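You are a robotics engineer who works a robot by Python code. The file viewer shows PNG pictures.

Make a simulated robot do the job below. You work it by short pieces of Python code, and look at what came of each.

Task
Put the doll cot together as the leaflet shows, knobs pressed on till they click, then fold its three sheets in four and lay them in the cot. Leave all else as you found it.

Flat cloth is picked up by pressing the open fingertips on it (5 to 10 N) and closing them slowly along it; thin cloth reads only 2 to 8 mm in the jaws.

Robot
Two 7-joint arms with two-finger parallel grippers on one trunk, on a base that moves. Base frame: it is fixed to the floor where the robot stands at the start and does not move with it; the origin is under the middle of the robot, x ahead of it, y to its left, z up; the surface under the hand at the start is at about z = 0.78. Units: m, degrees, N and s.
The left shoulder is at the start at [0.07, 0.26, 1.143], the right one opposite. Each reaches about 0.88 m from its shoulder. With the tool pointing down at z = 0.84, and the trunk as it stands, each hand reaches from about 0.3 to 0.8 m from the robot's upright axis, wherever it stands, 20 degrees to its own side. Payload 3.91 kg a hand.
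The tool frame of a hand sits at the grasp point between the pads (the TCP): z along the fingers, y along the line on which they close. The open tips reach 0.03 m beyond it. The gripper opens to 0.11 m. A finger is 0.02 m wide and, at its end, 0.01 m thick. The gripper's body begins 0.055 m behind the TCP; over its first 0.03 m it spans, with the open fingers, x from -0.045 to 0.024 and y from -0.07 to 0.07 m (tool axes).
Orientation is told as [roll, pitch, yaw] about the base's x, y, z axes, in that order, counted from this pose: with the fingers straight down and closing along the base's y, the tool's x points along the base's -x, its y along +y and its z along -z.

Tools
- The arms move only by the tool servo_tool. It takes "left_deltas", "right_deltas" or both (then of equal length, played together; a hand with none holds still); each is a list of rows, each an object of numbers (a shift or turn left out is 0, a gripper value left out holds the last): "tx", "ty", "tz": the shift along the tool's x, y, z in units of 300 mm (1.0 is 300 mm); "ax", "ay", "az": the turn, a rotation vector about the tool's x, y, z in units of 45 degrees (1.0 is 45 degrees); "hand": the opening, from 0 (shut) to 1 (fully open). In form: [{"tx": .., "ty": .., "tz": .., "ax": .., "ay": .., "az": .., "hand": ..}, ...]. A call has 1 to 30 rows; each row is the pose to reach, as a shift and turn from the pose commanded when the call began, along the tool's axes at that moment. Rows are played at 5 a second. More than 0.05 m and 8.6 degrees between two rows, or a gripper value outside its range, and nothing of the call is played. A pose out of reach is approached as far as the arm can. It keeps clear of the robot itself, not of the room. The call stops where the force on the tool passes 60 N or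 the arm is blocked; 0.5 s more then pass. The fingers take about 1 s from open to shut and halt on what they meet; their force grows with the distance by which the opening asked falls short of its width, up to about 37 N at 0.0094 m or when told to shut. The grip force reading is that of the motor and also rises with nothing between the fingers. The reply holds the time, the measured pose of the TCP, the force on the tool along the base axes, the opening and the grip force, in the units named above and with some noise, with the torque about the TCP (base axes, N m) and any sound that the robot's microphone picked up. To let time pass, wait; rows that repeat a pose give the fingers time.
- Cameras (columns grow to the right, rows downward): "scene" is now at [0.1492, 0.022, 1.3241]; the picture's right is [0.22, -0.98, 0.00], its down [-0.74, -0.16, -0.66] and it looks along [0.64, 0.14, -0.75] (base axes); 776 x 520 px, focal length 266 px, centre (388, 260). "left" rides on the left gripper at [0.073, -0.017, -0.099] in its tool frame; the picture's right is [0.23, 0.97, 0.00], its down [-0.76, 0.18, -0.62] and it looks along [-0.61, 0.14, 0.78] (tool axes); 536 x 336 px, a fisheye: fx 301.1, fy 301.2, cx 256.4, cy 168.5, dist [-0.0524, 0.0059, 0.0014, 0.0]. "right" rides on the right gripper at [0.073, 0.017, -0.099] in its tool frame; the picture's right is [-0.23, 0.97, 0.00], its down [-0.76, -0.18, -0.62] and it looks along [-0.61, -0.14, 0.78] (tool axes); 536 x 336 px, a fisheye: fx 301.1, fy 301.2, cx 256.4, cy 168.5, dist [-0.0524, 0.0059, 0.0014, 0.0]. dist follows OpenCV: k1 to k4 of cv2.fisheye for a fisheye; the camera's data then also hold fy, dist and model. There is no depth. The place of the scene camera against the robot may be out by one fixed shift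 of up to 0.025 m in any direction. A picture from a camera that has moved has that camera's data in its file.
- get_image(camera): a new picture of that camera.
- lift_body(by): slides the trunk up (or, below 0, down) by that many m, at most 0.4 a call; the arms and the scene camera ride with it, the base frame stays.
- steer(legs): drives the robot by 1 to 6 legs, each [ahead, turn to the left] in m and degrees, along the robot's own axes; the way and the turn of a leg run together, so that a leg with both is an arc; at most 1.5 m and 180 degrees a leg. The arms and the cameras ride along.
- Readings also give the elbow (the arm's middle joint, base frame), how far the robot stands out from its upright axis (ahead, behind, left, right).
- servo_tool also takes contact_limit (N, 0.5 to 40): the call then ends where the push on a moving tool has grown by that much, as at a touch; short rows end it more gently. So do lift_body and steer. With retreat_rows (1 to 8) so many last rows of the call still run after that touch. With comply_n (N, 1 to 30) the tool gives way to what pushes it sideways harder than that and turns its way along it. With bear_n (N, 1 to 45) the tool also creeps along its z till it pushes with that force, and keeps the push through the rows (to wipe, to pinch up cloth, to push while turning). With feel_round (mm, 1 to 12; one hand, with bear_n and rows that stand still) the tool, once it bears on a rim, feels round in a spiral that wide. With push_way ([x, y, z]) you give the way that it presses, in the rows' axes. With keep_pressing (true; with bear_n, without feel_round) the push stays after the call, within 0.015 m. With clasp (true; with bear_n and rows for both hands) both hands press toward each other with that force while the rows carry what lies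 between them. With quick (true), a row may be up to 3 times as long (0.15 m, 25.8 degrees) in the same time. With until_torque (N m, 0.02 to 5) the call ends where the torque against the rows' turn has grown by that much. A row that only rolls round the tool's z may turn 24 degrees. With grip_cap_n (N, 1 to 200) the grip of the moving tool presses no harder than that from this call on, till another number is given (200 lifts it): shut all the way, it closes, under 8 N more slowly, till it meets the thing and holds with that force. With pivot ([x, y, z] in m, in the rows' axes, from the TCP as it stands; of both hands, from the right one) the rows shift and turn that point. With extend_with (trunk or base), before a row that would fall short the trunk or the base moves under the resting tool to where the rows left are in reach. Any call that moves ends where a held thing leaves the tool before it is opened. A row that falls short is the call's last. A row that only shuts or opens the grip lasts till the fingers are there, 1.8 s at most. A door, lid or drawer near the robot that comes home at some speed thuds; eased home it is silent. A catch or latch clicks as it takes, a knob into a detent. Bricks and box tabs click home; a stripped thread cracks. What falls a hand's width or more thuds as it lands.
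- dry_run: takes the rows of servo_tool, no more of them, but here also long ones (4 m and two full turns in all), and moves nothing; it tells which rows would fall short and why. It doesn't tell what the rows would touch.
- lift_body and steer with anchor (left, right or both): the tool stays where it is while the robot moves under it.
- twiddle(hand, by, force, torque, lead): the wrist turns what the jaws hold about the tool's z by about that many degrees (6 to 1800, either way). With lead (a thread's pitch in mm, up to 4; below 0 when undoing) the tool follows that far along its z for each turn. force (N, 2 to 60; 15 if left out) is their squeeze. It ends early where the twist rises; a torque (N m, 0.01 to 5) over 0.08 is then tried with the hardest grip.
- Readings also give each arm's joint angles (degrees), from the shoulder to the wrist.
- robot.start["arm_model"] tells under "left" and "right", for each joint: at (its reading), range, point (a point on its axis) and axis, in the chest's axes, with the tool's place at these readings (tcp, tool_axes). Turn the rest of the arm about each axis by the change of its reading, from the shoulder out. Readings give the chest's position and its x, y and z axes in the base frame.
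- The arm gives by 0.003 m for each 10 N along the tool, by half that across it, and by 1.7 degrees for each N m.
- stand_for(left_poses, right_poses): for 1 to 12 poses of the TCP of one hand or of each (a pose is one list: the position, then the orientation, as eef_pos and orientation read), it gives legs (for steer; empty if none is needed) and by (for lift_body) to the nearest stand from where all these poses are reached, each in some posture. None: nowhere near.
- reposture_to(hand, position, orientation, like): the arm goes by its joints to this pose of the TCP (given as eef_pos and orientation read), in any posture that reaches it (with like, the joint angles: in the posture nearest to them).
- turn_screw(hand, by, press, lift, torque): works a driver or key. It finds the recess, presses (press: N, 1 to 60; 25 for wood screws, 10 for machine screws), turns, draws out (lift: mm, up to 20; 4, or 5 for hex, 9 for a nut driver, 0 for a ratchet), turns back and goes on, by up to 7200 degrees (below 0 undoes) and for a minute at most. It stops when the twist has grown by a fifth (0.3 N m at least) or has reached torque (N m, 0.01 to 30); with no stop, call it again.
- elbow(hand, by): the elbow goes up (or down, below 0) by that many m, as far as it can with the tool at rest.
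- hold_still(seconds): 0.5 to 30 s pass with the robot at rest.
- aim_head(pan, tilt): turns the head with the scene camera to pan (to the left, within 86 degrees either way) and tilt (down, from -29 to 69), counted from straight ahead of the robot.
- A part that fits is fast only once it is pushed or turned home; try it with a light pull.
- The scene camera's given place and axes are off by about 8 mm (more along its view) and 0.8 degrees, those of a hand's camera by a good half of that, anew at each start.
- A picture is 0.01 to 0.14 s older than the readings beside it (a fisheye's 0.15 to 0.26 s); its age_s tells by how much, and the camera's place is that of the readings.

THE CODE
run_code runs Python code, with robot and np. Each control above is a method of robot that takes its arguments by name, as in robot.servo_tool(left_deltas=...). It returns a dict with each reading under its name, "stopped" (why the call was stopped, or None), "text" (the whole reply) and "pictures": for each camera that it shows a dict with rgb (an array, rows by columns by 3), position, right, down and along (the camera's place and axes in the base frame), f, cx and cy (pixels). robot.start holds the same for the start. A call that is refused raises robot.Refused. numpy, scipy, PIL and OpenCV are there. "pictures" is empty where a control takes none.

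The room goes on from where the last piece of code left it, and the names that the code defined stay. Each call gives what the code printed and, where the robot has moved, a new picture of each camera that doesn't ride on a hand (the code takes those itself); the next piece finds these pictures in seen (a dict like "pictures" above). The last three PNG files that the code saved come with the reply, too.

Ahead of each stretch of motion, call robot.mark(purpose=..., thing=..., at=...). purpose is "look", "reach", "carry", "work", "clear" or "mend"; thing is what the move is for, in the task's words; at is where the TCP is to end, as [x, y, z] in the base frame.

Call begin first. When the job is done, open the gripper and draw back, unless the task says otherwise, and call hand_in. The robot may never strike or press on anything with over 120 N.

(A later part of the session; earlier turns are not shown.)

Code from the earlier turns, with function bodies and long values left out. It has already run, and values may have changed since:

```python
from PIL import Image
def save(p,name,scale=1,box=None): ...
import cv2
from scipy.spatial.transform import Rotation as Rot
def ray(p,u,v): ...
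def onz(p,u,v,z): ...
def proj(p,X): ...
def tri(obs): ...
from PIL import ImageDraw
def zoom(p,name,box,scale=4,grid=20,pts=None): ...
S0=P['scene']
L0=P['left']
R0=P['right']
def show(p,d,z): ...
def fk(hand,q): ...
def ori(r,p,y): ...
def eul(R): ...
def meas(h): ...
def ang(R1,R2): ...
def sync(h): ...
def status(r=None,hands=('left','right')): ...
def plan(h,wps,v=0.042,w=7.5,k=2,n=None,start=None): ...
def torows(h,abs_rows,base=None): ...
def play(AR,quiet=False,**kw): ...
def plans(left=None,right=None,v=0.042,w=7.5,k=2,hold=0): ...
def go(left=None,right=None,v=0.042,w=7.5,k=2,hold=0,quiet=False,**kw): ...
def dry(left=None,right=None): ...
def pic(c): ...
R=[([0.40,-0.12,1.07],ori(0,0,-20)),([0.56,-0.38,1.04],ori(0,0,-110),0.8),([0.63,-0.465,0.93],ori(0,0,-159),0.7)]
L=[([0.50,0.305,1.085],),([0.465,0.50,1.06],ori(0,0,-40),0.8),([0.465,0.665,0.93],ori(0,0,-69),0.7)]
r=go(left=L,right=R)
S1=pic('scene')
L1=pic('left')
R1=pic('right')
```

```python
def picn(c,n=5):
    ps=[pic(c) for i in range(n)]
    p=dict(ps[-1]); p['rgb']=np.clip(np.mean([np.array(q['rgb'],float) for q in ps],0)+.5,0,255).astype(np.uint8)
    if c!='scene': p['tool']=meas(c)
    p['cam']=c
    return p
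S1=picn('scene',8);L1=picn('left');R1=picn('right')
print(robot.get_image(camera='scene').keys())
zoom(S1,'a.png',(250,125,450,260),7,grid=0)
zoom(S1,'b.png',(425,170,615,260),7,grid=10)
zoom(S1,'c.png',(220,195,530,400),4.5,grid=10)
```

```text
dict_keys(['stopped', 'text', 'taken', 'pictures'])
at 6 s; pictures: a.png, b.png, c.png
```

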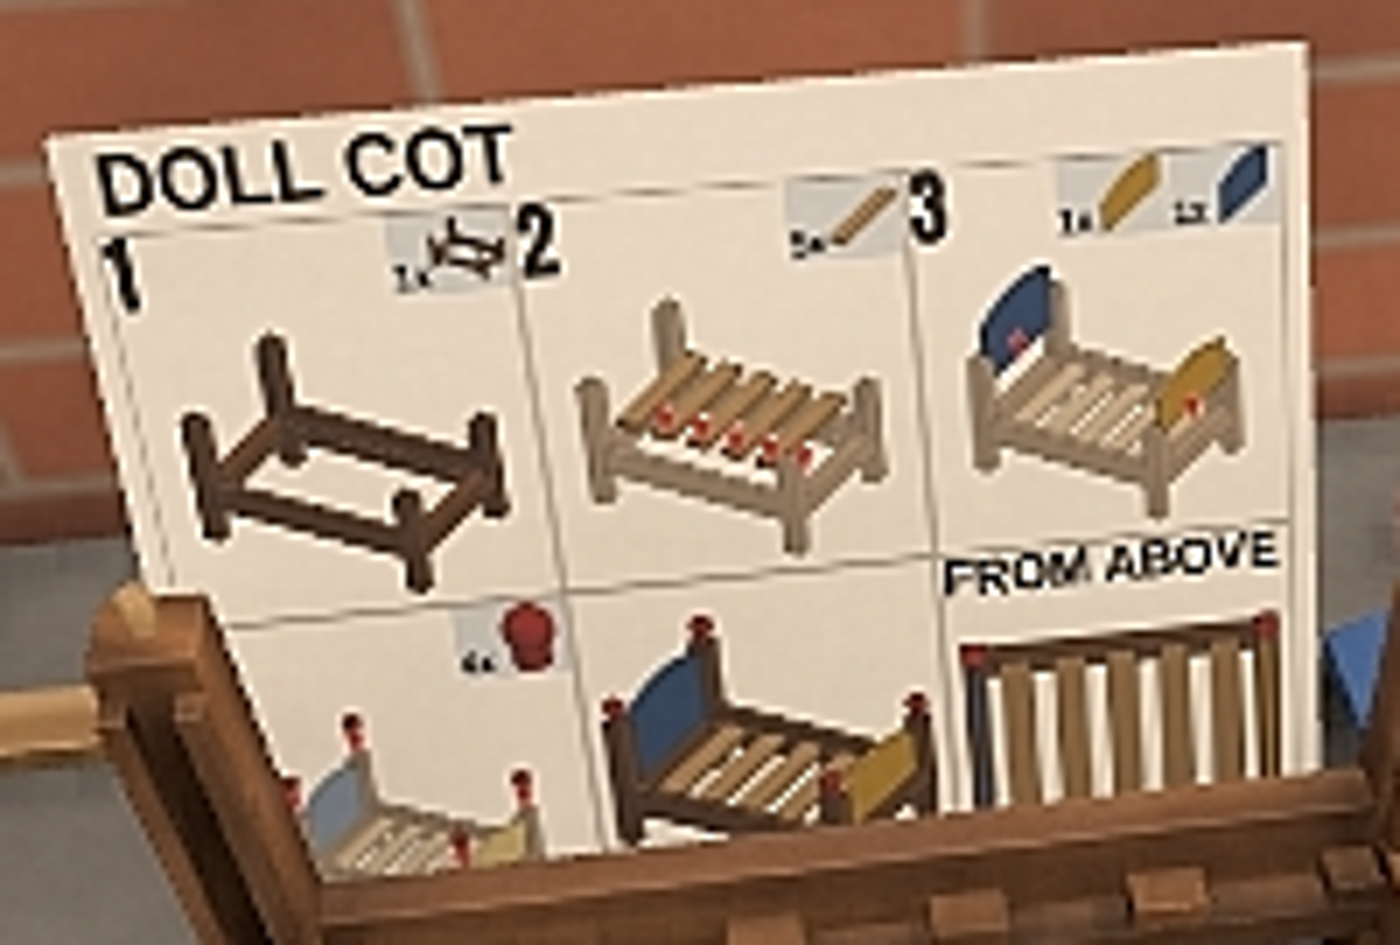

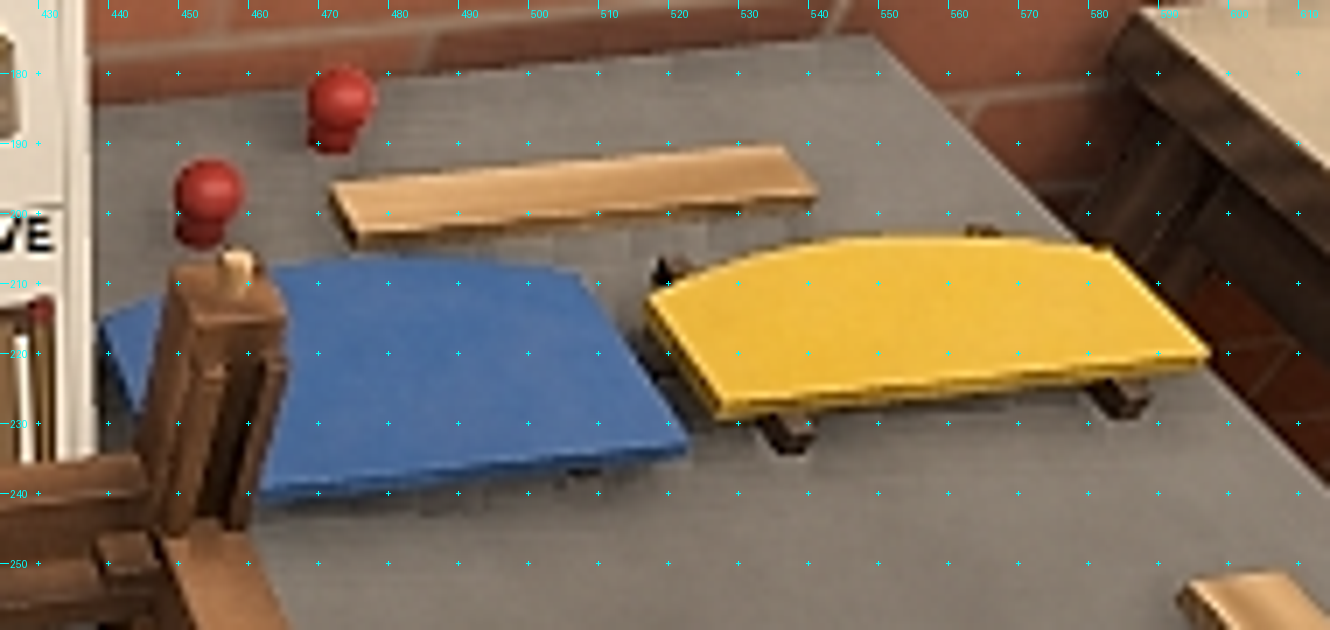

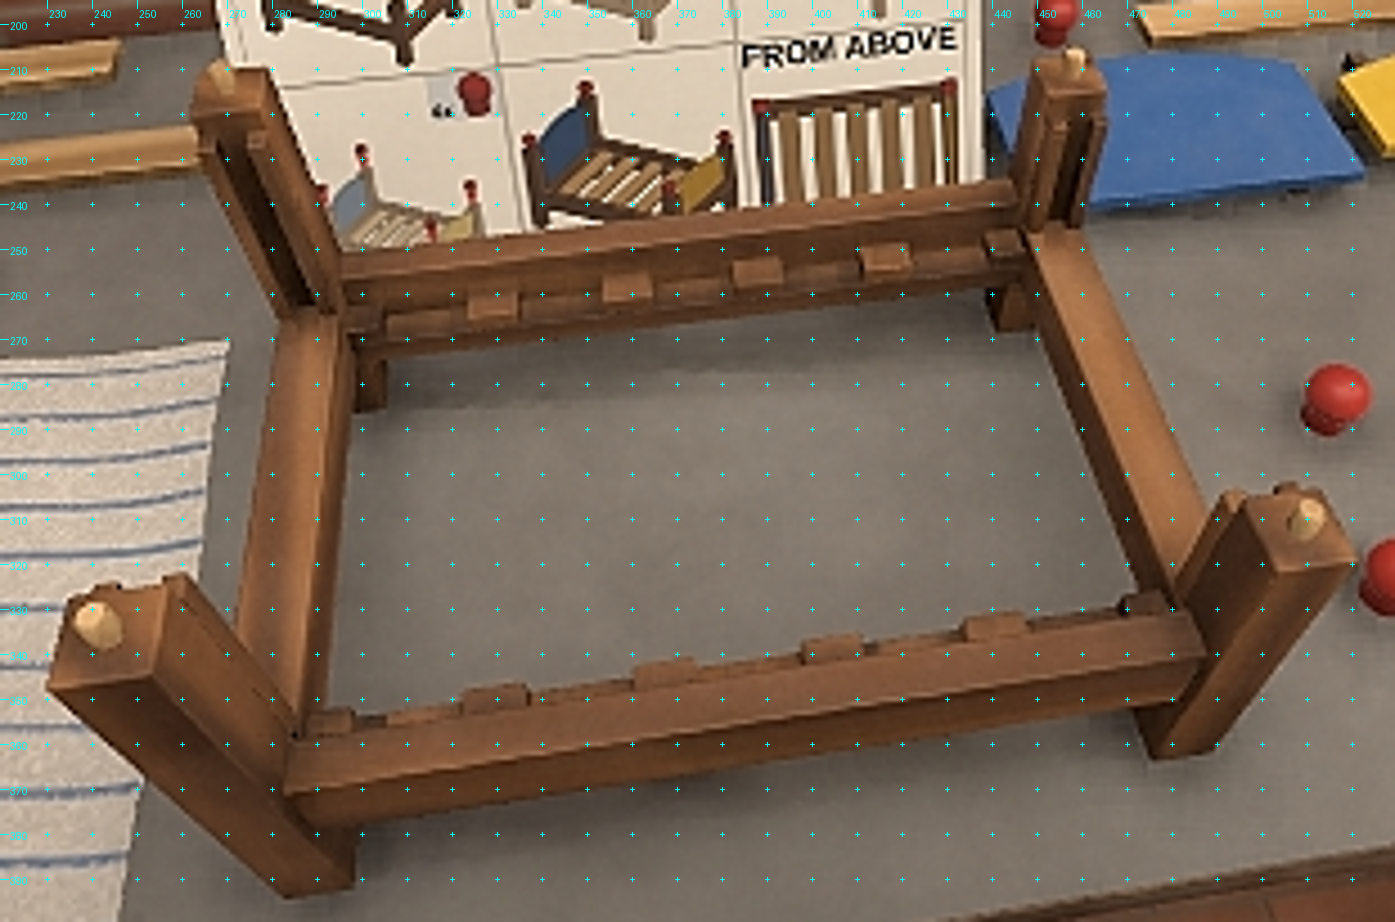

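```python
L0['cam']='left';R0['cam']='right';S0['cam']='scene'
def patches(items,name,r=12,s=10,cols=6):
    n=len(items);rows=(n+cols-1)//cols;W=(2*r+1)*s
    out=Image.new('RGB',(cols*(W+4),rows*(W+4)))
    for i,(lab,p,u,v) in enumerate(items):
        M=np.array([[1/s,0,u-(W/2-.5)/s],[0,1/s,v-(W/2-.5)/s]])
        im=cv2.warpAffine(np.array(p['rgb']).astype(np.uint8),M,(W,W),flags=cv2.INTER_CUBIC|cv2.WARP_INVERSE_MAP)
        lo,hi=np.percentile(im,1),np.percentile(im,99.5)
        im=np.clip((im.astype(float)-lo)/(hi-lo+1)*235+10,0,255).astype(np.uint8)
        im=Image.fromarray(im);d=ImageDraw.Draw(im);c=W/2-.5
        for a,b in(((c-14,c),(c-4,c)),((c+4,c),(c+14,c)),((c,c-14),(c,c-4)),((c,c+4),(c,c+14))): d.line([a,b],fill=(0,255,0))
        d.point((c,c),fill=(0,255,0))
        d.text((2,2),f'{lab} {u:.1f},{v:.1f}',fill=(0,255,255))
        out.paste(im,((i%cols)*(W+4),(i//cols)*(W+4)))
    out.save(name)
PIC=dict(S1=S1,L0=L0,L1=L1,R0=R0,R1=R1)
OBS={
's1b':[('S1',212,261),('L1',208,136.5),('L0',458,89)],
's1c':[('S1',215,251.5),('L1',246.5,146),('L0',454,116)],
's2a':[('S1',195,236.5),('L1',335,94.5),('L0',478,151)],
's2d':[('S1',199,228),('L1',371,106),('L0',474.5,170)],
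's3a':[('S1',168.5,218),('L1',462,31),('L0',501,190)],
's3d':[('S1',173,210.5),('L1',486,48),('L0',497,204)],
's3c':[('S1',246,203.5),('L1',401,205)],
'w1':[('S1',155,284),('L1',180,1),('L0',518,60.5)],
'w2':[('S1',270,270.3),('L0',348,54.5)],
'k1':[('S1',531,322),('R1',53,181.5),('R0',164.5,129.5)],
'k2':[('S1',516.5,282),('R1',18.5,107.5),('R0',203.5,186)],
's4d':[('S1',662,329),('R1',287,168.5),('R0',53,183)],
's4c':[('S1',679,327),('R1',324.5,162),('R0',45.5,192)],
'nr_foot':[('S1',489,361),('R1',27,200),('R0',224,24)],
'nr_top':[('S1',520.5,319),('R0',162.5,102)],
'fl_top1':[('S1',262,219),('L0',336,73)],
'fl_top2':[('S1',279,210),('L0',263,149.5)],
}
it=[(k+' '+n,PIC[n],u,v) for k,l in OBS.items() for n,u,v in l]
patches(it[:24],'a.png',r=10,s=10);patches(it[24:],'b.png',r=10,s=10)
```

```text
at 6 s; pictures: a.png, b.png
```

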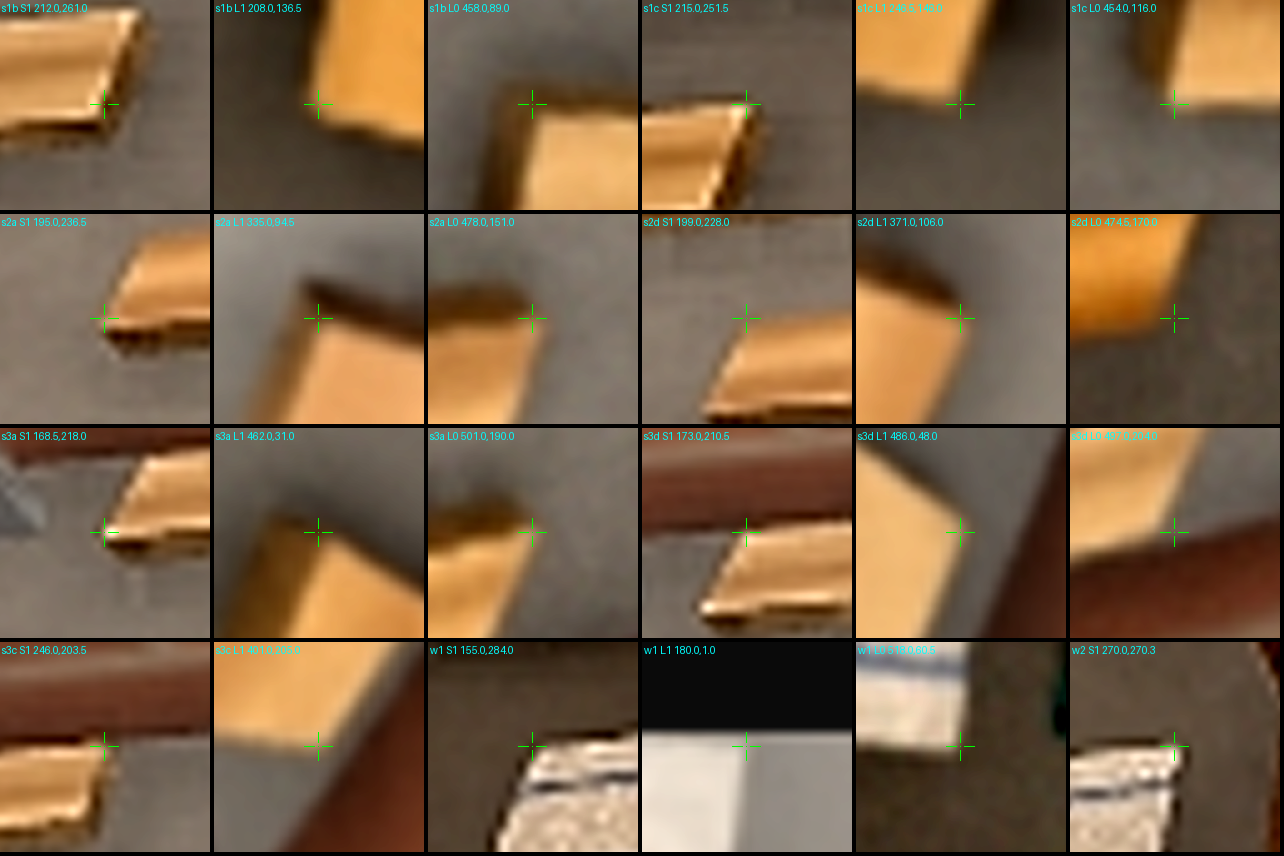

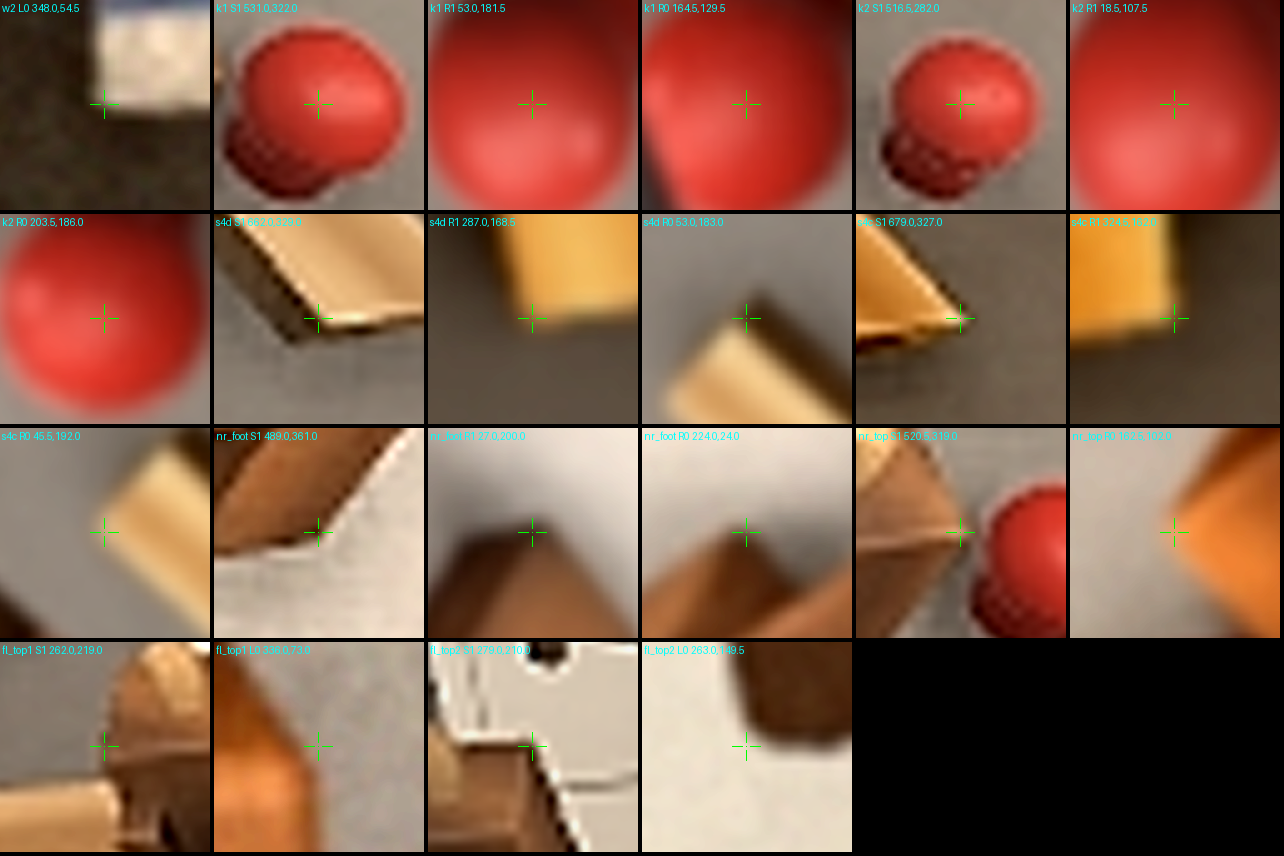

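```python
from scipy.optimize import least_squares
OBS={
's1b':[('S1',211.7,262.4),('L1',207.2,138.0),('L0',458.5,90.2)],
's1c':[('S1',215.2,251.3),('L1',245.7,146.3),('L0',453.5,116.3)],
's2a':[('S1',194.8,237.4),('L1',335,94.7),('L0',479.3,151)],
's2d':[('S1',199,228.2),('L1',372,106),('L0',472.8,171)],
's3a':[('S1',168.3,218.3),('L1',462.8,31),('L0',501.3,189.7)],
's3d':[('S1',173,210.8),('L1',486.5,46.8),('L0',495.5,204)],
's3c':[('S1',246.5,203.3),('L1',401,205.5)],
'w1':[('S1',155,284),('L0',518.2,61.2)],
'w2':[('S1',270.8,270.3),('L0',347.3,55)],
'k1':[('S1',531.4,321.8),('R1',53,181.5),('R0',164,129.5)],
'k2':[('S1',517,282),('R1',18.5,107.5),('R0',203.3,185.7)],
's4d':[('S1',662.3,330),('R1',286.5,169.3),('R0',52.3,183)],
's4c':[('S1',679.7,327.3),('R1',325,162.7),('R0',45,192)],
'nr_top':[('S1',521,319),('R0',162,101.5)],
'fl_top1':[('S1',261.8,220.5),('L0',335.5,74.5)],
'fl_top2':[('S1',279,209.5),('L0',263.3,149.7)],
}
CAL={'scene':np.zeros(9),'left':np.zeros(6),'right':np.zeros(6)}
def cal(p,c=None):
    if p.get('caled'): return p
    c=CAL[p['cam']] if c is None else c
    Rm=np.array([p['right'],p['down'],p['along']],float).T
    U,_,Vt=np.linalg.svd(Rm);Rm=U@Vt
    q=dict(p); q['position']=np.array(p['position'])+Rm@c[:3]+(Rot.from_euler('z',p.get('heading',0),degrees=True).apply(c[6:9]) if len(c)>6 else 0)
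    Rn=Rm@Rot.from_rotvec(c[3:6]).as_matrix(); q['right'],q['down'],q['along']=Rn.T; q['caled']=True
    return q
def BA(OBS,groups=(),fixed={},verbose=True,extra=None,nx=0,x0e=None):
    names=list(OBS); X0=[fixed[k] if k in fixed and len(OBS[k])<2 else tri([(cal(PIC[n]),u,v) for n,u,v in OBS[k]])[0] for k in names]
    x0=np.concatenate([CAL['scene'],CAL['left'],CAL['right'],np.ravel(X0)]+([x0e] if nx else []))
    def f(x,det=False):
        C={'scene':x[:9],'left':x[9:15],'right':x[15:21]};X=dict(zip(names,x[21:21+3*len(names)].reshape(-1,3)))
        used={n for l in OBS.values() for n,_,_ in l}
        Q={n:cal(PIC[n],C[PIC[n]['cam']]) for n in used};r=[];D={}
        for k in names:
            for n,u,v in OBS[k]:
                e=proj(Q[n],X[k])-[u,v]; D[k+' '+n]=e; r+=list(e/(0.5 if PIC[n]['cam']=='scene' else 0.9))
        for g in groups:
            z=np.array([X[k][2] for k in g]); r+=list((z-z.mean())/0.0005)
        for k,Y in fixed.items(): r+=[(a-b)/0.0007 for a,b in zip(X[k],Y) if b is not None]
        r+=list(x[:3]/0.006)+list(x[3:6]/0.009)+list(x[6:9]/0.012)
        for o in(9,15): r+=list(x[o:o+3]/0.003)+list(x[o+3:o+6]/0.005)
        if extra: r+=list(extra(X,x[len(x)-nx:],C))
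        if det: return C,X,D
        return np.array(r)
    s=least_squares(f,x0,loss='soft_l1',f_scale=2,x_scale=0.005)
    C,X,D=f(s.x,True)
    if verbose:
        for k,c in C.items(): print(k,c[:3]*1000,np.degrees(c[3:6]),c[6:]*1000)
        for k in names: print(k,X[k])
        print('big res',{k:e.round(1).tolist() for k,e in D.items() if np.linalg.norm(e)>1.3},'rms',np.sqrt(np.mean([e@e for e in D.values()])))
    return C,X,s.x[len(s.x)-nx:]
C,X,_=BA(OBS,groups=[['s1b','s1c','s2a','s2d','s3a','s3d','s3c','s4d','s4c'],['k1','k2'],['fl_top1','fl_top2']])
CAL.update(C)
```

```text
scene [ 1.7959  2.6852 -2.0628] [-0.3546 -0.4129  0.0467] [-12.9508 -10.7314  -0.7695]
left [ 5.3836  1.013  -1.9147] [ 0.0161  0.0291 -0.0687] []
right [-0.2269 -1.2688  1.6218] [-0.0346 -0.1067 -0.1506] []
s1b [0.4766 0.5726 0.7856]
s1c [0.513  0.5865 0.7858]
s2a [0.548  0.68   0.7858]
s2d [0.5852 0.6943 0.7858]
s3a [0.6049 0.8196 0.7857]
s3d [0.6409 0.8341 0.7857]
s3c [0.7256 0.6241 0.7857]
w1 [0.3872 0.6761 0.7761]
w2 [0.4912 0.4101 0.7764]
k1 [ 0.4683 -0.2304  0.7986]
k2 [ 0.573  -0.2099  0.7987]
s4d [ 0.5177 -0.5104  0.7856]
s4c [ 0.5322 -0.5488  0.7859]
nr_top [ 0.369  -0.1438  0.957 ]
fl_top1 [0.4542 0.3263 0.9951]
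fl_top2 [0.4903 0.31   0.9951]
big res {} rms 0.2624713740661277
at 6 s; pictures: none, as the robot has not moved
```

```python
ZT=0.776
def oz(n,u,v,z): return onz(cal(PIC[n] if isinstance(n,str) else n),u,v,z)
def ortho(p,name,c,yaw,size,z,res=0.001,grid=0.02,pts=None,ret=False,lines=None):
    """top-down rectified view; picture up = direction yaw, left = yaw+90"""
    p=cal(p);a=np.array([np.cos(np.radians(yaw)),np.sin(np.radians(yaw))]);l=np.array([-a[1],a[0]])
    H,W=int(size[0]/res),int(size[1]/res)
    A=(H/2-.5-np.arange(H))*res;Lc=(W/2-.5-np.arange(W))*res
    XY=np.array(c[:2])+A[:,None,None]*a+Lc[None,:,None]*l
    Xw=np.concatenate([XY,np.full((H,W,1),z)],2)-p['position']
    x,y,zz=Xw@p['right'],Xw@p['down'],Xw@p['along']
    if p.get('model')=='fisheye':
        r=np.hypot(x,y)+1e-12;t=np.arctan2(r,zz);k=p['dist'];td=t*(1+k[0]*t**2+k[1]*t**4+k[2]*t**6)
        u=p['cx']+p['f']*td*x/r;v=p['cy']+p['fy']*td*y/r
    else:
        zz=np.maximum(zz,1e-3);u=p['cx']+p['f']*x/zz;v=p['cy']+p['f']*y/zz
    im=cv2.remap(np.array(p['rgb']).astype(np.uint8),u.astype(np.float32),v.astype(np.float32),cv2.INTER_CUBIC)
    if ret: return im,A,Lc
    im=Image.fromarray(im);d=ImageDraw.Draw(im)
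    ca,cl=np.dot(c[:2],a),np.dot(c[:2],l)
    def px(A_,L_): return (W/2-.5-(L_-cl)/res,H/2-.5-(A_-ca)/res)
    if grid:
        As=np.arange(np.ceil((ca-size[0]/2)/grid),np.floor((ca+size[0]/2)/grid)+1)*grid
        Ls=np.arange(np.ceil((cl-size[1]/2)/grid),np.floor((cl+size[1]/2)/grid)+1)*grid
        for A_ in As:
            d.text((2,px(A_,0)[1]-5),f'{A_*1000:.0f}',fill=(0,255,255))
            for L_ in Ls:
                x,y=px(A_,L_);d.line([(x-2,y),(x+2,y)],fill=(0,255,255));d.line([(x,y-2),(x,y+2)],fill=(0,255,255))
        for L_ in Ls: d.text((px(0,L_)[0]-8,2),f'{L_*1000:.0f}',fill=(0,255,255))
    for q in (pts or []):
        x,y=px(np.dot(q[:2],a),np.dot(q[:2],l));d.ellipse([x-3,y-3,x+3,y+3],outline=(0,255,0))
    for ln in (lines or []):
        d.line([px(np.dot(q[:2],a),np.dot(q[:2],l)) for q in ln],fill=(0,255,0))
    if name: im.save(name)
    return im
TH=21.3
def W(a,l,z=None,th=None):
    t=np.radians(TH if th is None else th);p=[a*np.cos(t)-l*np.sin(t),a*np.sin(t)+l*np.cos(t)]
    return np.array(p+([] if z is None else [z]))
def AL(p,th=None):
    t=np.radians(TH if th is None else th);return np.array([p[0]*np.cos(t)+p[1]*np.sin(t),-p[0]*np.sin(t)+p[1]*np.cos(t)]+list(p[2:]))
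ortho(S1,'a.png',W(0.6,0.02),TH,(0.8,1.7),0.7857,res=0.0011,grid=0.05)
i1=ortho(L1,None,W(0.76,0.42),TH,(0.3,0.4),0.7857,res=0.0005);i2=ortho(R1,None,W(0.42,-0.66),TH,(0.3,0.3),0.7857,res=0.0005)
o=Image.new('RGB',(i1.width+i2.width,i1.height));o.paste(i1,(0,0));o.paste(i2,(i1.width,0));o.save('b.png')
```

```text
at 6 s; pictures: a.png, b.png
```

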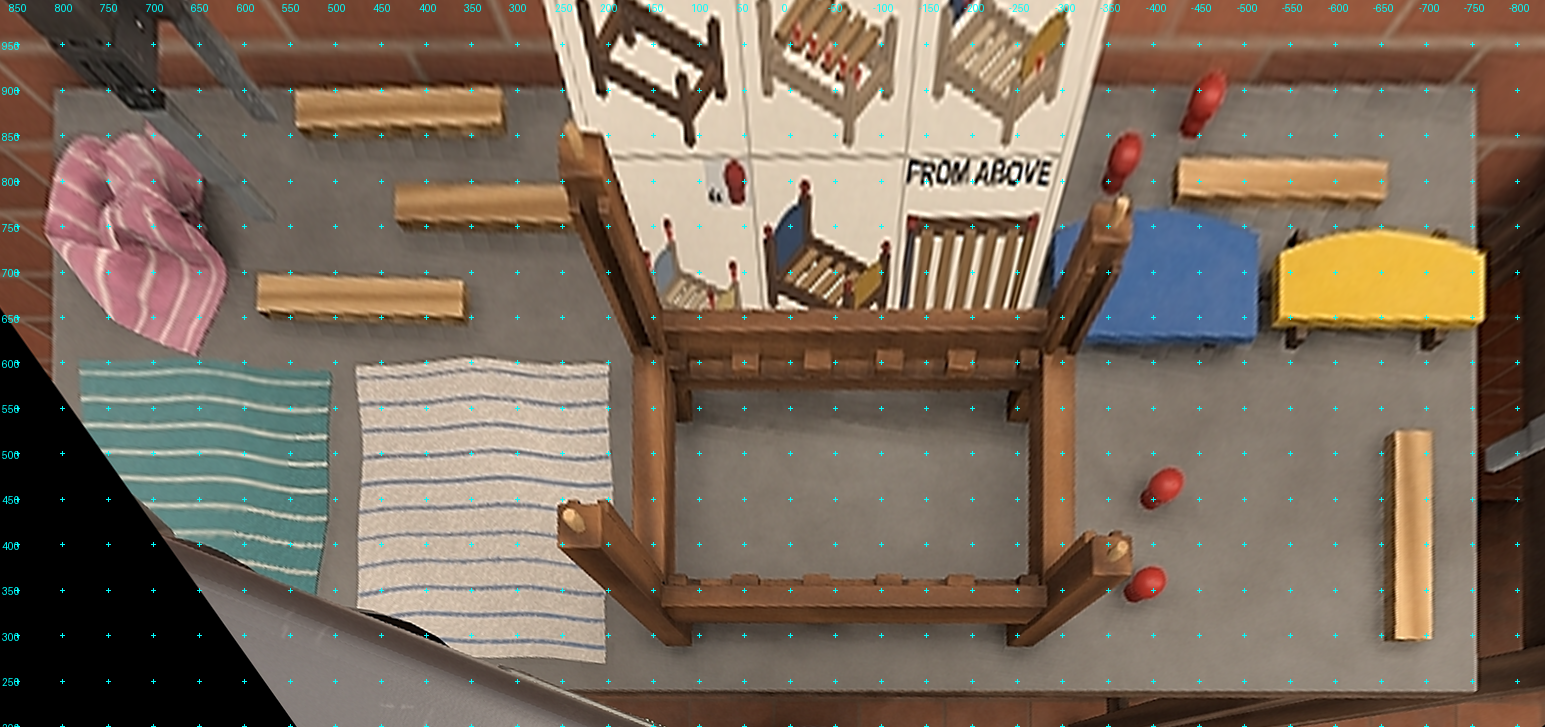

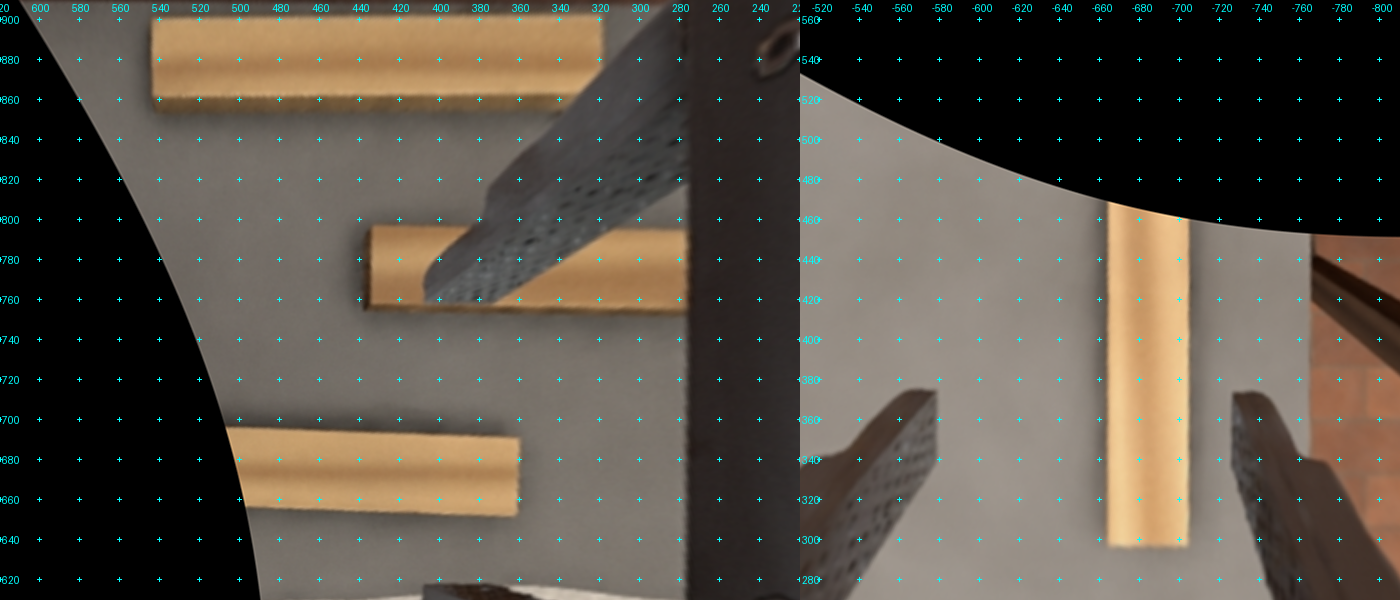

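```python
gL=W(0.6753,0.4735);gR=W(0.4097,-0.6843)
RL=ori(0,0,-70.65);RR=ori(0,0,-158.7)
robot.mark(purpose='reach',thing='slats',at=[*gL,0.807])
go(left=[([*gL,0.87],RL,0.6),([*gL,0.818],)],right=[([*gR,0.87],RR,0.6),([*gR,0.818],)])
PIC['L2']=picn('left',2);PIC['R2']=picn('right',2)
r=go(left=[([*gL,0.803],)],right=[([*gR,0.803],)],v=0.003,k=0,contact_limit=3)
i1=ortho(PIC['L2'],None,W(0.675,0.47),TH,(0.2,0.3),0.7857,res=0.0005);i2=ortho(PIC['R2'],None,W(0.42,-0.68),TH,(0.2,0.3),0.7857,res=0.0005)
def hcat(ims,name):
    o=Image.new('RGB',(sum(i.width for i in ims),max(i.height for i in ims)));x=0
    for i in ims:o.paste(i,(x,0));x+=i.width
    o.save(name)
hcat([i1,i2],'b.png')
```

```text
t 7.0 stopped: None base [-0.0014, -0.0039, 0.0] chest z 1.1375
  left [0.4569, 0.6866, 0.8188] [0.0, -0.1, -70.5] F [0.1, -0.2, 0.2] T [0.02, 0.01, 0.0] w 0.0671 gf 0.1 q [101.7, 66.0, -127.3, 60.5, -68.6, 17.1, 15.7] el [0.246, 0.596, 1.155]
  right [0.6306, -0.4891, 0.8182] [-0.2, -0.1, -158.7] F [0.3, 0.1, 0.0] T [0.0, 0.02, 0.0] w 0.0671 gf 0.1 q [95.5, 33.9, -128.8, 47.0, -65.5, 27.3, -93.8] el [0.398, -0.451, 1.15]
  >> left joints allow a turn about the tool's z of: [190.0, -160.0] | right joints allow a turn about the tool's z of: [280.0, -90.0]
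t 8.5 stopped: stopped in row 4 (right hand): the force on the tool changed by as much as was asked; the commanded pose now lies on the row's line, as far along as the tool got base [-0.0014, -0.0039, 0.0] chest z 1.1365
  left [0.4574, 0.687, 0.8117] [-0.1, -0.1, -70.5] F [0.1, 0.0, -0.2] T [0.0, 0.01, 0.0] w 0.0671 gf 0.1 q [100.5, 65.8, -127.1, 60.1, -67.8, 17.2, 15.8] el [0.248, 0.595, 1.151]
  right [0.6299, -0.4891, 0.8102] [-0.2, -0.2, -158.7] F [-0.1, -0.1, 0.7] T [-0.01, -0.01, 0.01] w 0.0671 gf 0.0 q [94.7, 33.8, -128.8, 46.8, -64.8, 27.1, -93.6] el [0.398, -0.451, 1.144]
  >> left joints allow a turn about the tool's z of: [190.0, -160.0] | right joints allow a turn about the tool's z of: [280.0, -90.0] | stopped in row 4 (right hand): the force on the tool changed by as much as was asked; the commanded pose now lies on the row's line, as far along as the tool got
at 8 s; pictures: scene, b.png
```

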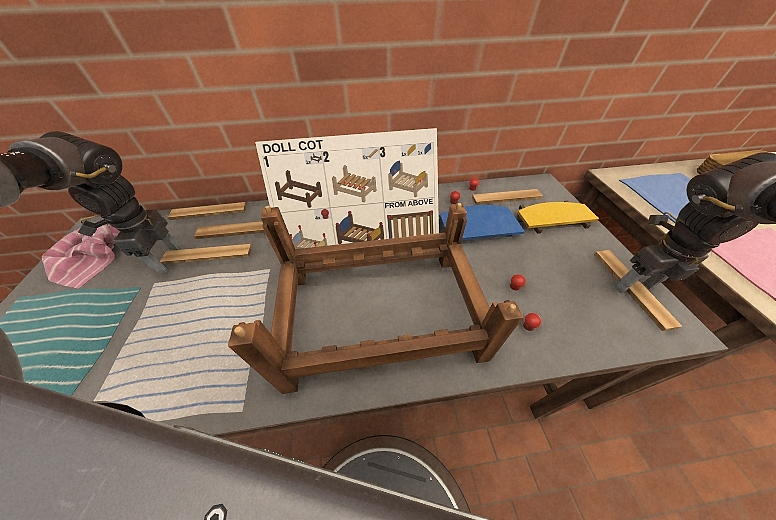

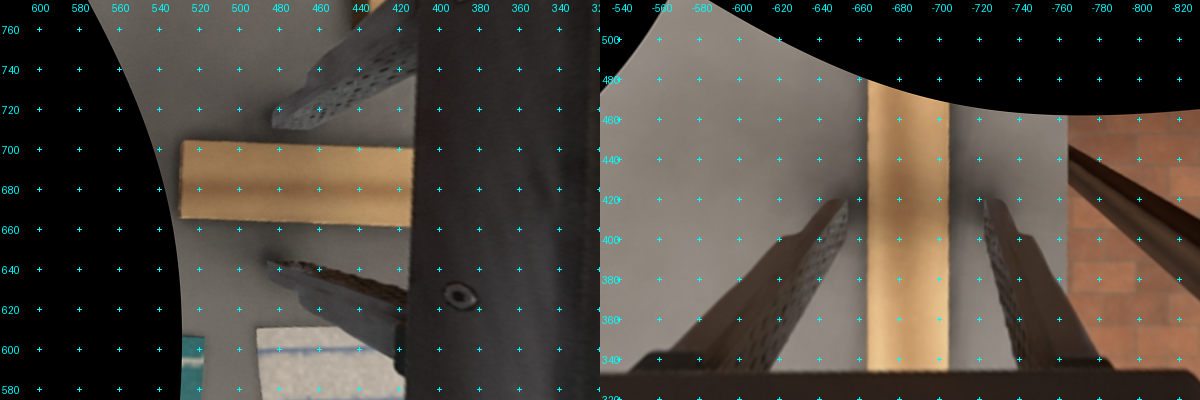

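```python
PIC['S2']=picn('scene',5);PIC['L3']=picn('left',4);PIC['R3']=picn('right',4)
G=[['s1b','s1c','s2a','s2d','s3a','s3d','s3c','s4d','s4c'],['k1','k2'],['fl_top1','fl_top2']]
FIX={'w1':(None,None,0.7808),'w2':(None,None,0.7808)}
C,X,_=BA(OBS,groups=G,fixed=FIX)
CAL.update(C)
ortho(PIC['S2'],'a.png',W(0.6,0.02),TH,(0.8,1.7),0.789,res=0.0011,grid=0.05)
save(PIC['L3'],'l.png',2);save(PIC['R3'],'r.png',2)
```

```text
scene [ 1.7979  2.4172 -2.3455] [-0.375  -0.4333  0.0499] [-12.88   -10.7275   0.7013]
left [ 5.0868  1.6912 -3.7647] [ 0.0262  0.0601 -0.0416] []
right [-0.2962 -0.5493  0.8332] [-0.0652 -0.1162 -0.1428] []
s1b [0.4762 0.5729 0.7871]
s1c [0.5127 0.5868 0.7874]
s2a [0.5477 0.6804 0.7873]
s2d [0.585  0.6947 0.7874]
s3a [0.6047 0.8203 0.7873]
s3d [0.6408 0.8347 0.7873]
s3c [0.7256 0.6245 0.7872]
w1 [0.3862 0.6732 0.7807]
w2 [0.4899 0.4088 0.7807]
k1 [ 0.4684 -0.2304  0.8   ]
k2 [ 0.5731 -0.2099  0.8   ]
s4d [ 0.5177 -0.5103  0.7872]
s4c [ 0.5322 -0.5486  0.7874]
nr_top [ 0.3688 -0.1436  0.9589]
fl_top1 [0.4534 0.3257 0.9976]
fl_top2 [0.4893 0.3095 0.9976]
big res {} rms 0.27348867414446787
at 8 s; pictures: a.png, l.png, r.png
```

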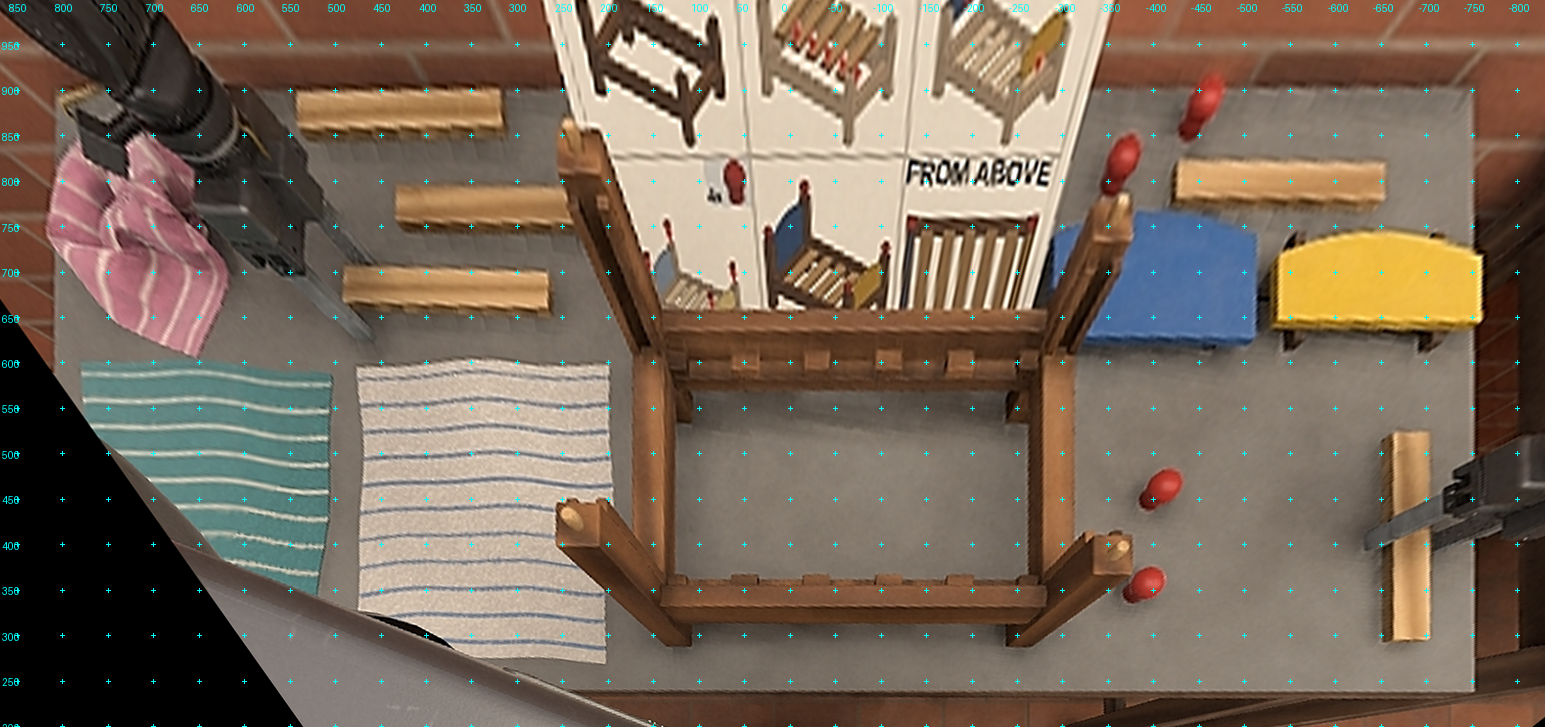

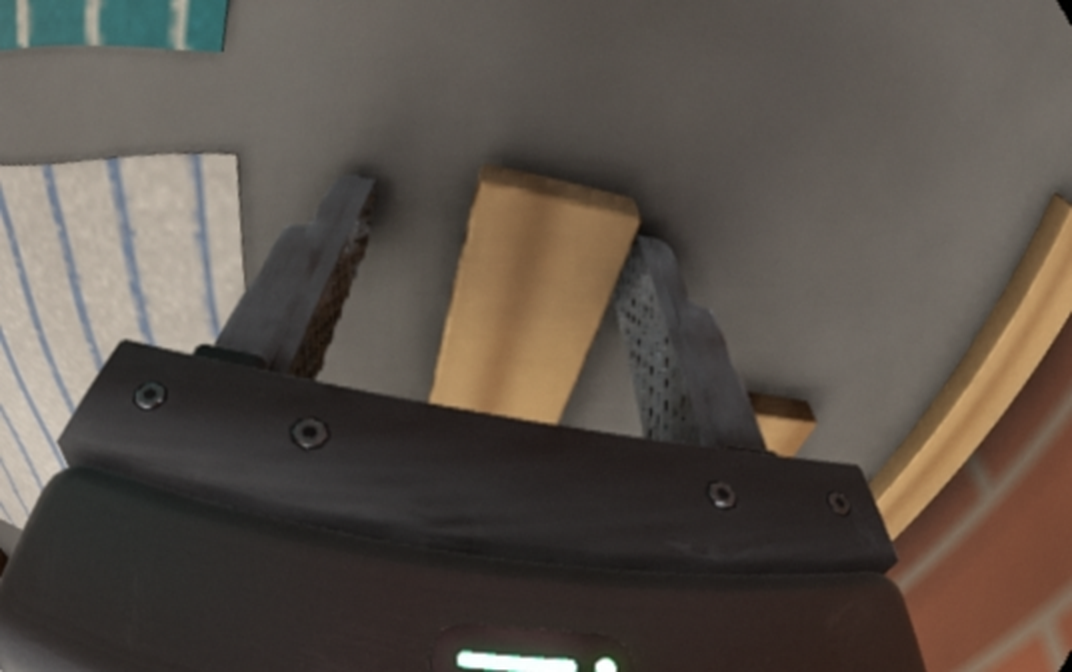

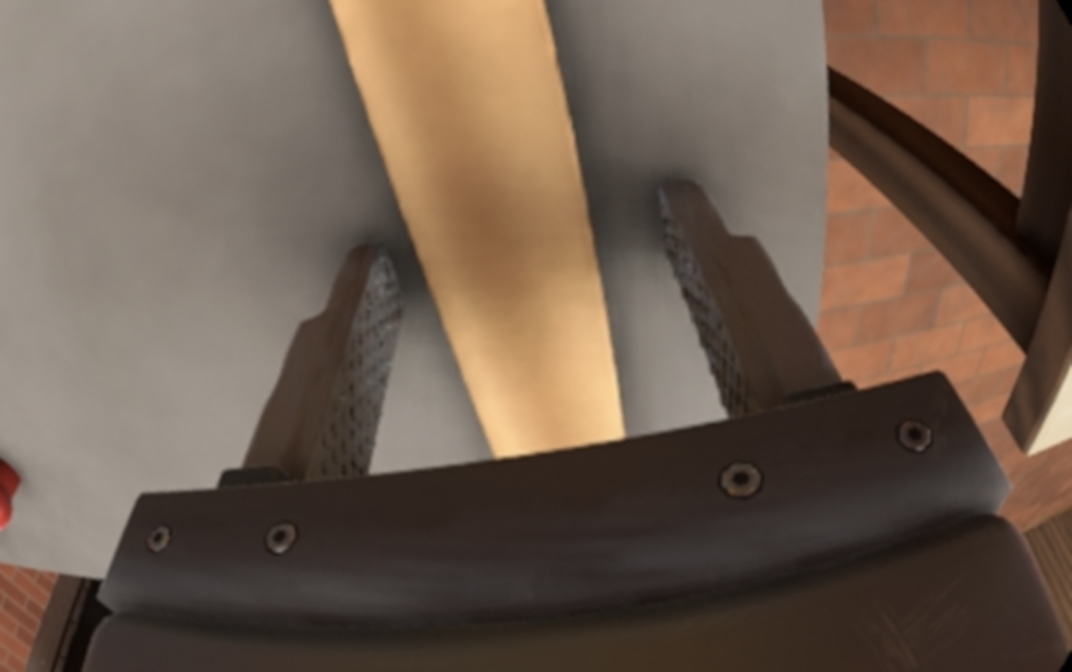

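```python
def toolpt(p,x): return p['tool'][0]+p['tool'][1]@np.array(x)
it=[]
for n in('L3','R3'):
    p=PIC[n];q=cal(p)
    for x in([.01,-.0335,.03],[.01,.0335,.03],[.01,-.0435,.03],[.01,.0435,.03],[-.01,-.0335,.03],[-.01,.0335,.03]):
        it.append((n+str([round(c*1000) for c in x]),p,*proj(q,toolpt(p,x))))
patches(it,'a.png',r=20,s=6,cols=6)
i1=ortho(PIC['L3'],None,W(0.75,0.47),TH,(0.36,0.25),0.788,res=0.0005);i2=ortho(PIC['S2'],None,W(0.75,0.38),TH,(0.36,0.36),0.788,res=0.0005)
hcat([i1,i2],'b.png')
```

```text
at 8 s; pictures: a.png, b.png
```

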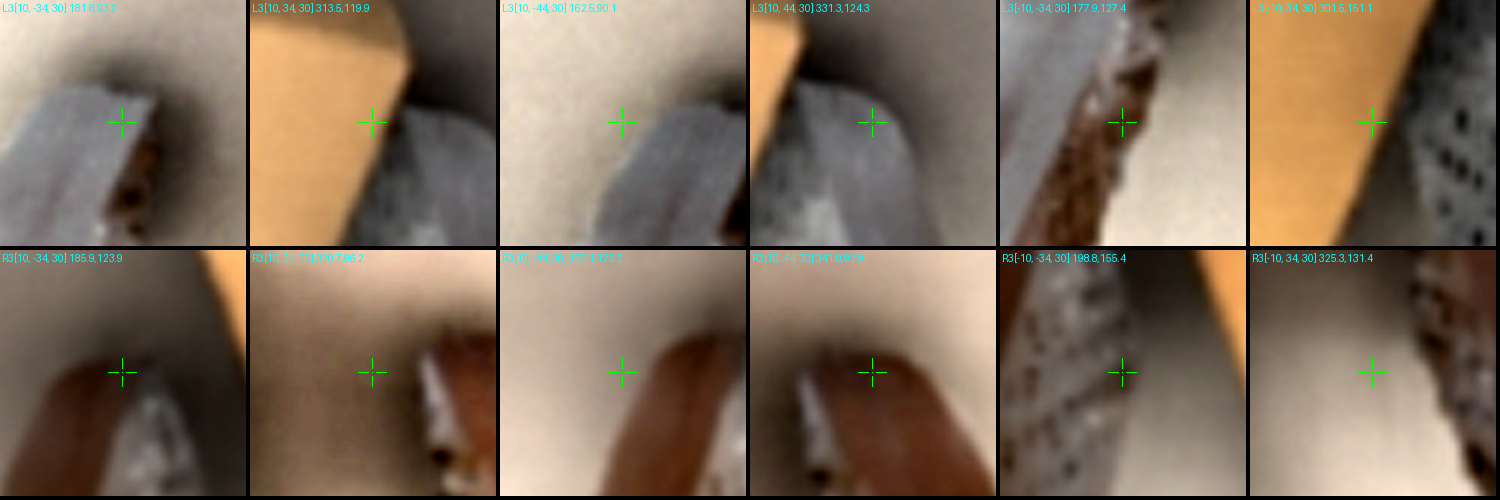

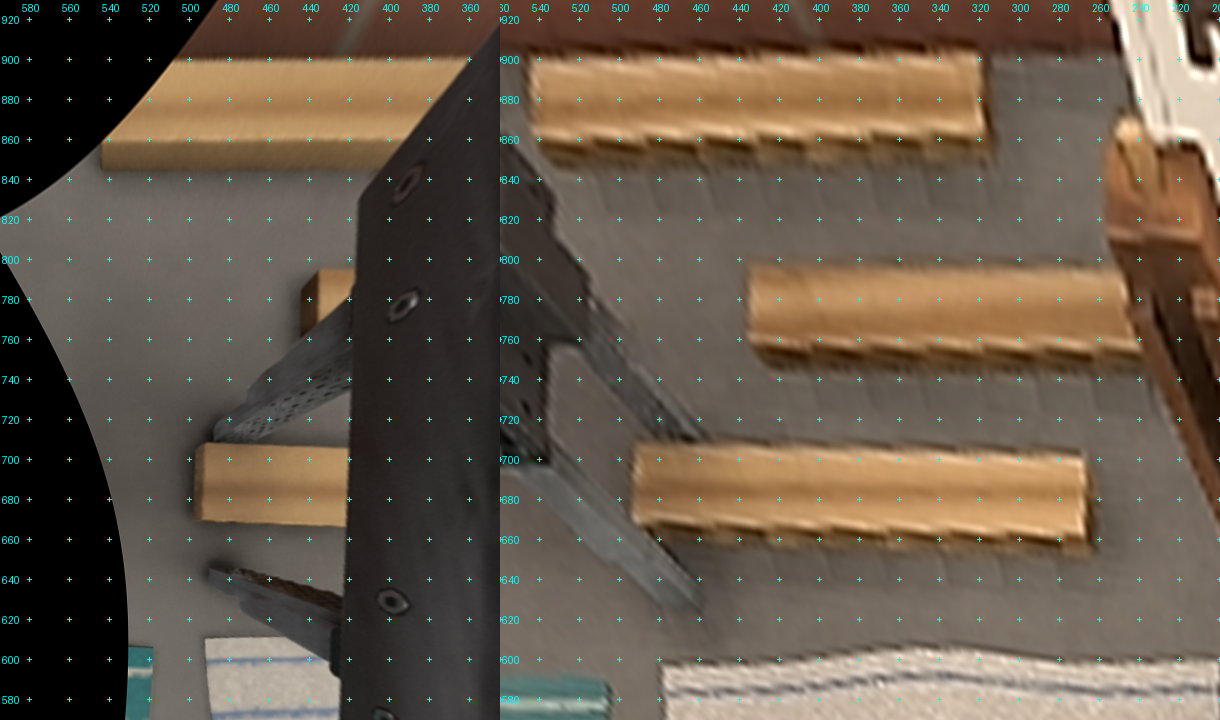

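```python
NEW={'w1':[('L3',118.5,76.5)],'t1':[('L3',111.5,25.5),('S1',142,287.3)],'s2d':[('L3',408,210)],
 's1a2':[('L3',240,91),('S2',*proj(cal(PIC['S2']),W(0.669,0.494,0.788)))],'s1d2':[('L3',320,111),('S2',*proj(cal(PIC['S2']),W(0.709,0.493,0.788)))]}
it=[(k+' '+n,PIC[n],u,v) for k,l in NEW.items() for n,u,v in l]
patches(it,'a.png',r=10,s=10)
```

```text
at 8 s; pictures: a.png
```

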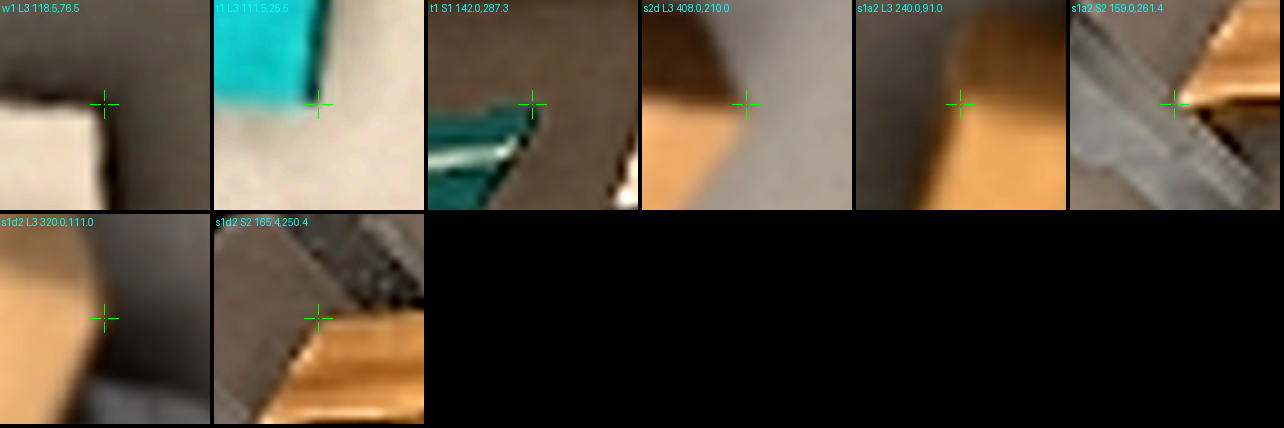

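```python
NEW={'w1':[('L3',117.7,77.2)],'t1':[('L3',110.8,26),('S1',143,287.3)],'s2d':[('L3',408.3,210.6)],
 's1a2':[('L3',240,90.5),('S2',159,261.8)],'s1d2':[('L3',319.8,109),('S2',165.5,250.4)]}
def addobs(N):
    for k,l in N.items(): OBS.setdefault(k,[]); OBS[k]+=l
addobs(NEW)
G[0]+=['s1a2','s1d2']
TIPS=[('L3',-1,187.1,89.3),('L3',1,318.5,117.5),('R3',-1,190.6,121.6),('R3',1,328.7,91.6)]
def extra(X,e,C):
    r=[]
    for n,s,u,v in TIPS:
        p=PIC[n]; r+=list((proj(cal(p,C[p['cam']]),toolpt(p,[.01+e[0],s*(.03355+e[1]),.03]))-[u,v])/1.0)
    r+=[e[0]/0.001,e[1]/0.001]
    return r
FIX={'s1b':(None,None,0.788)}
C,X,e=BA(OBS,groups=G,fixed=FIX,extra=extra,nx=2,x0e=np.zeros(2));print(e,np.round(extra(X,e,C),1))
CAL.update(C)
for k in X: print(k,AL(X[k]))
```

```text
scene [ 2.7379  2.5678 -2.0998] [-0.3652 -0.7713  0.0426] [-11.5274 -15.8653  -0.3658]
left [ 2.509   2.8515 -5.1879] [ 0.0007  0.2004 -0.2964] []
right [-4.031   0.1879  3.119 ] [-0.0409  0.1048 -0.0761] []
s1b [0.4752 0.5708 0.788 ]
s1c [0.5118 0.5849 0.7883]
s2a [0.5464 0.679  0.7882]
s2d [0.5834 0.6935 0.7882]
s3a [0.603  0.8197 0.7881]
s3d [0.6391 0.8344 0.7882]
s3c [0.7249 0.6238 0.7881]
w1 [0.3856 0.673  0.7797]
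w2 [0.4913 0.4086 0.7774]
k1 [ 0.4687 -0.2315  0.8007]
k2 [ 0.5723 -0.2108  0.8008]
s4d [ 0.5173 -0.5076  0.7881]
s4c [ 0.5316 -0.5455  0.7883]
nr_top [ 0.3697 -0.1465  0.9584]
fl_top1 [0.4552 0.3247 0.9953]
fl_top2 [0.4925 0.3081 0.9954]
t1 [0.3707 0.6965 0.7785]
s1a2 [0.4432 0.7016 0.7882]
s1d2 [0.4801 0.7146 0.7883]
big res {} rms 0.31120235600813323
[0.0007 0.0002] [-0.2  0.4 -0.3 -0.1 -0.6 -0.9 -0.1  1.   0.7  0.2]
s1b [0.6501 0.3592 0.788 ]
s1c [0.6893 0.3591 0.7883]
s2a [0.7558 0.4342 0.7882]
s2d [0.7955 0.4342 0.7882]
s3a [0.8596 0.5447 0.7881]
s3d [0.8986 0.5453 0.7882]
s3c [0.902  0.3178 0.7881]
w1 [0.6037 0.487  0.7797]
w2 [0.6061 0.2022 0.7774]
k1 [ 0.3526 -0.3859  0.8007]
k2 [ 0.4566 -0.4043  0.8008]
s4d [ 0.2975 -0.6609  0.7881]
s4c [ 0.2972 -0.7013  0.7883]
nr_top [ 0.2912 -0.2708  0.9584]
fl_top1 [0.542  0.1372 0.9953]
fl_top2 [0.5708 0.1081 0.9954]
t1 [0.5984 0.5143 0.7785]
s1a2 [0.6677 0.4927 0.7882]
s1d2 [0.7069 0.4914 0.7883]
at 8 s; pictures: none, as the robot has not moved
```

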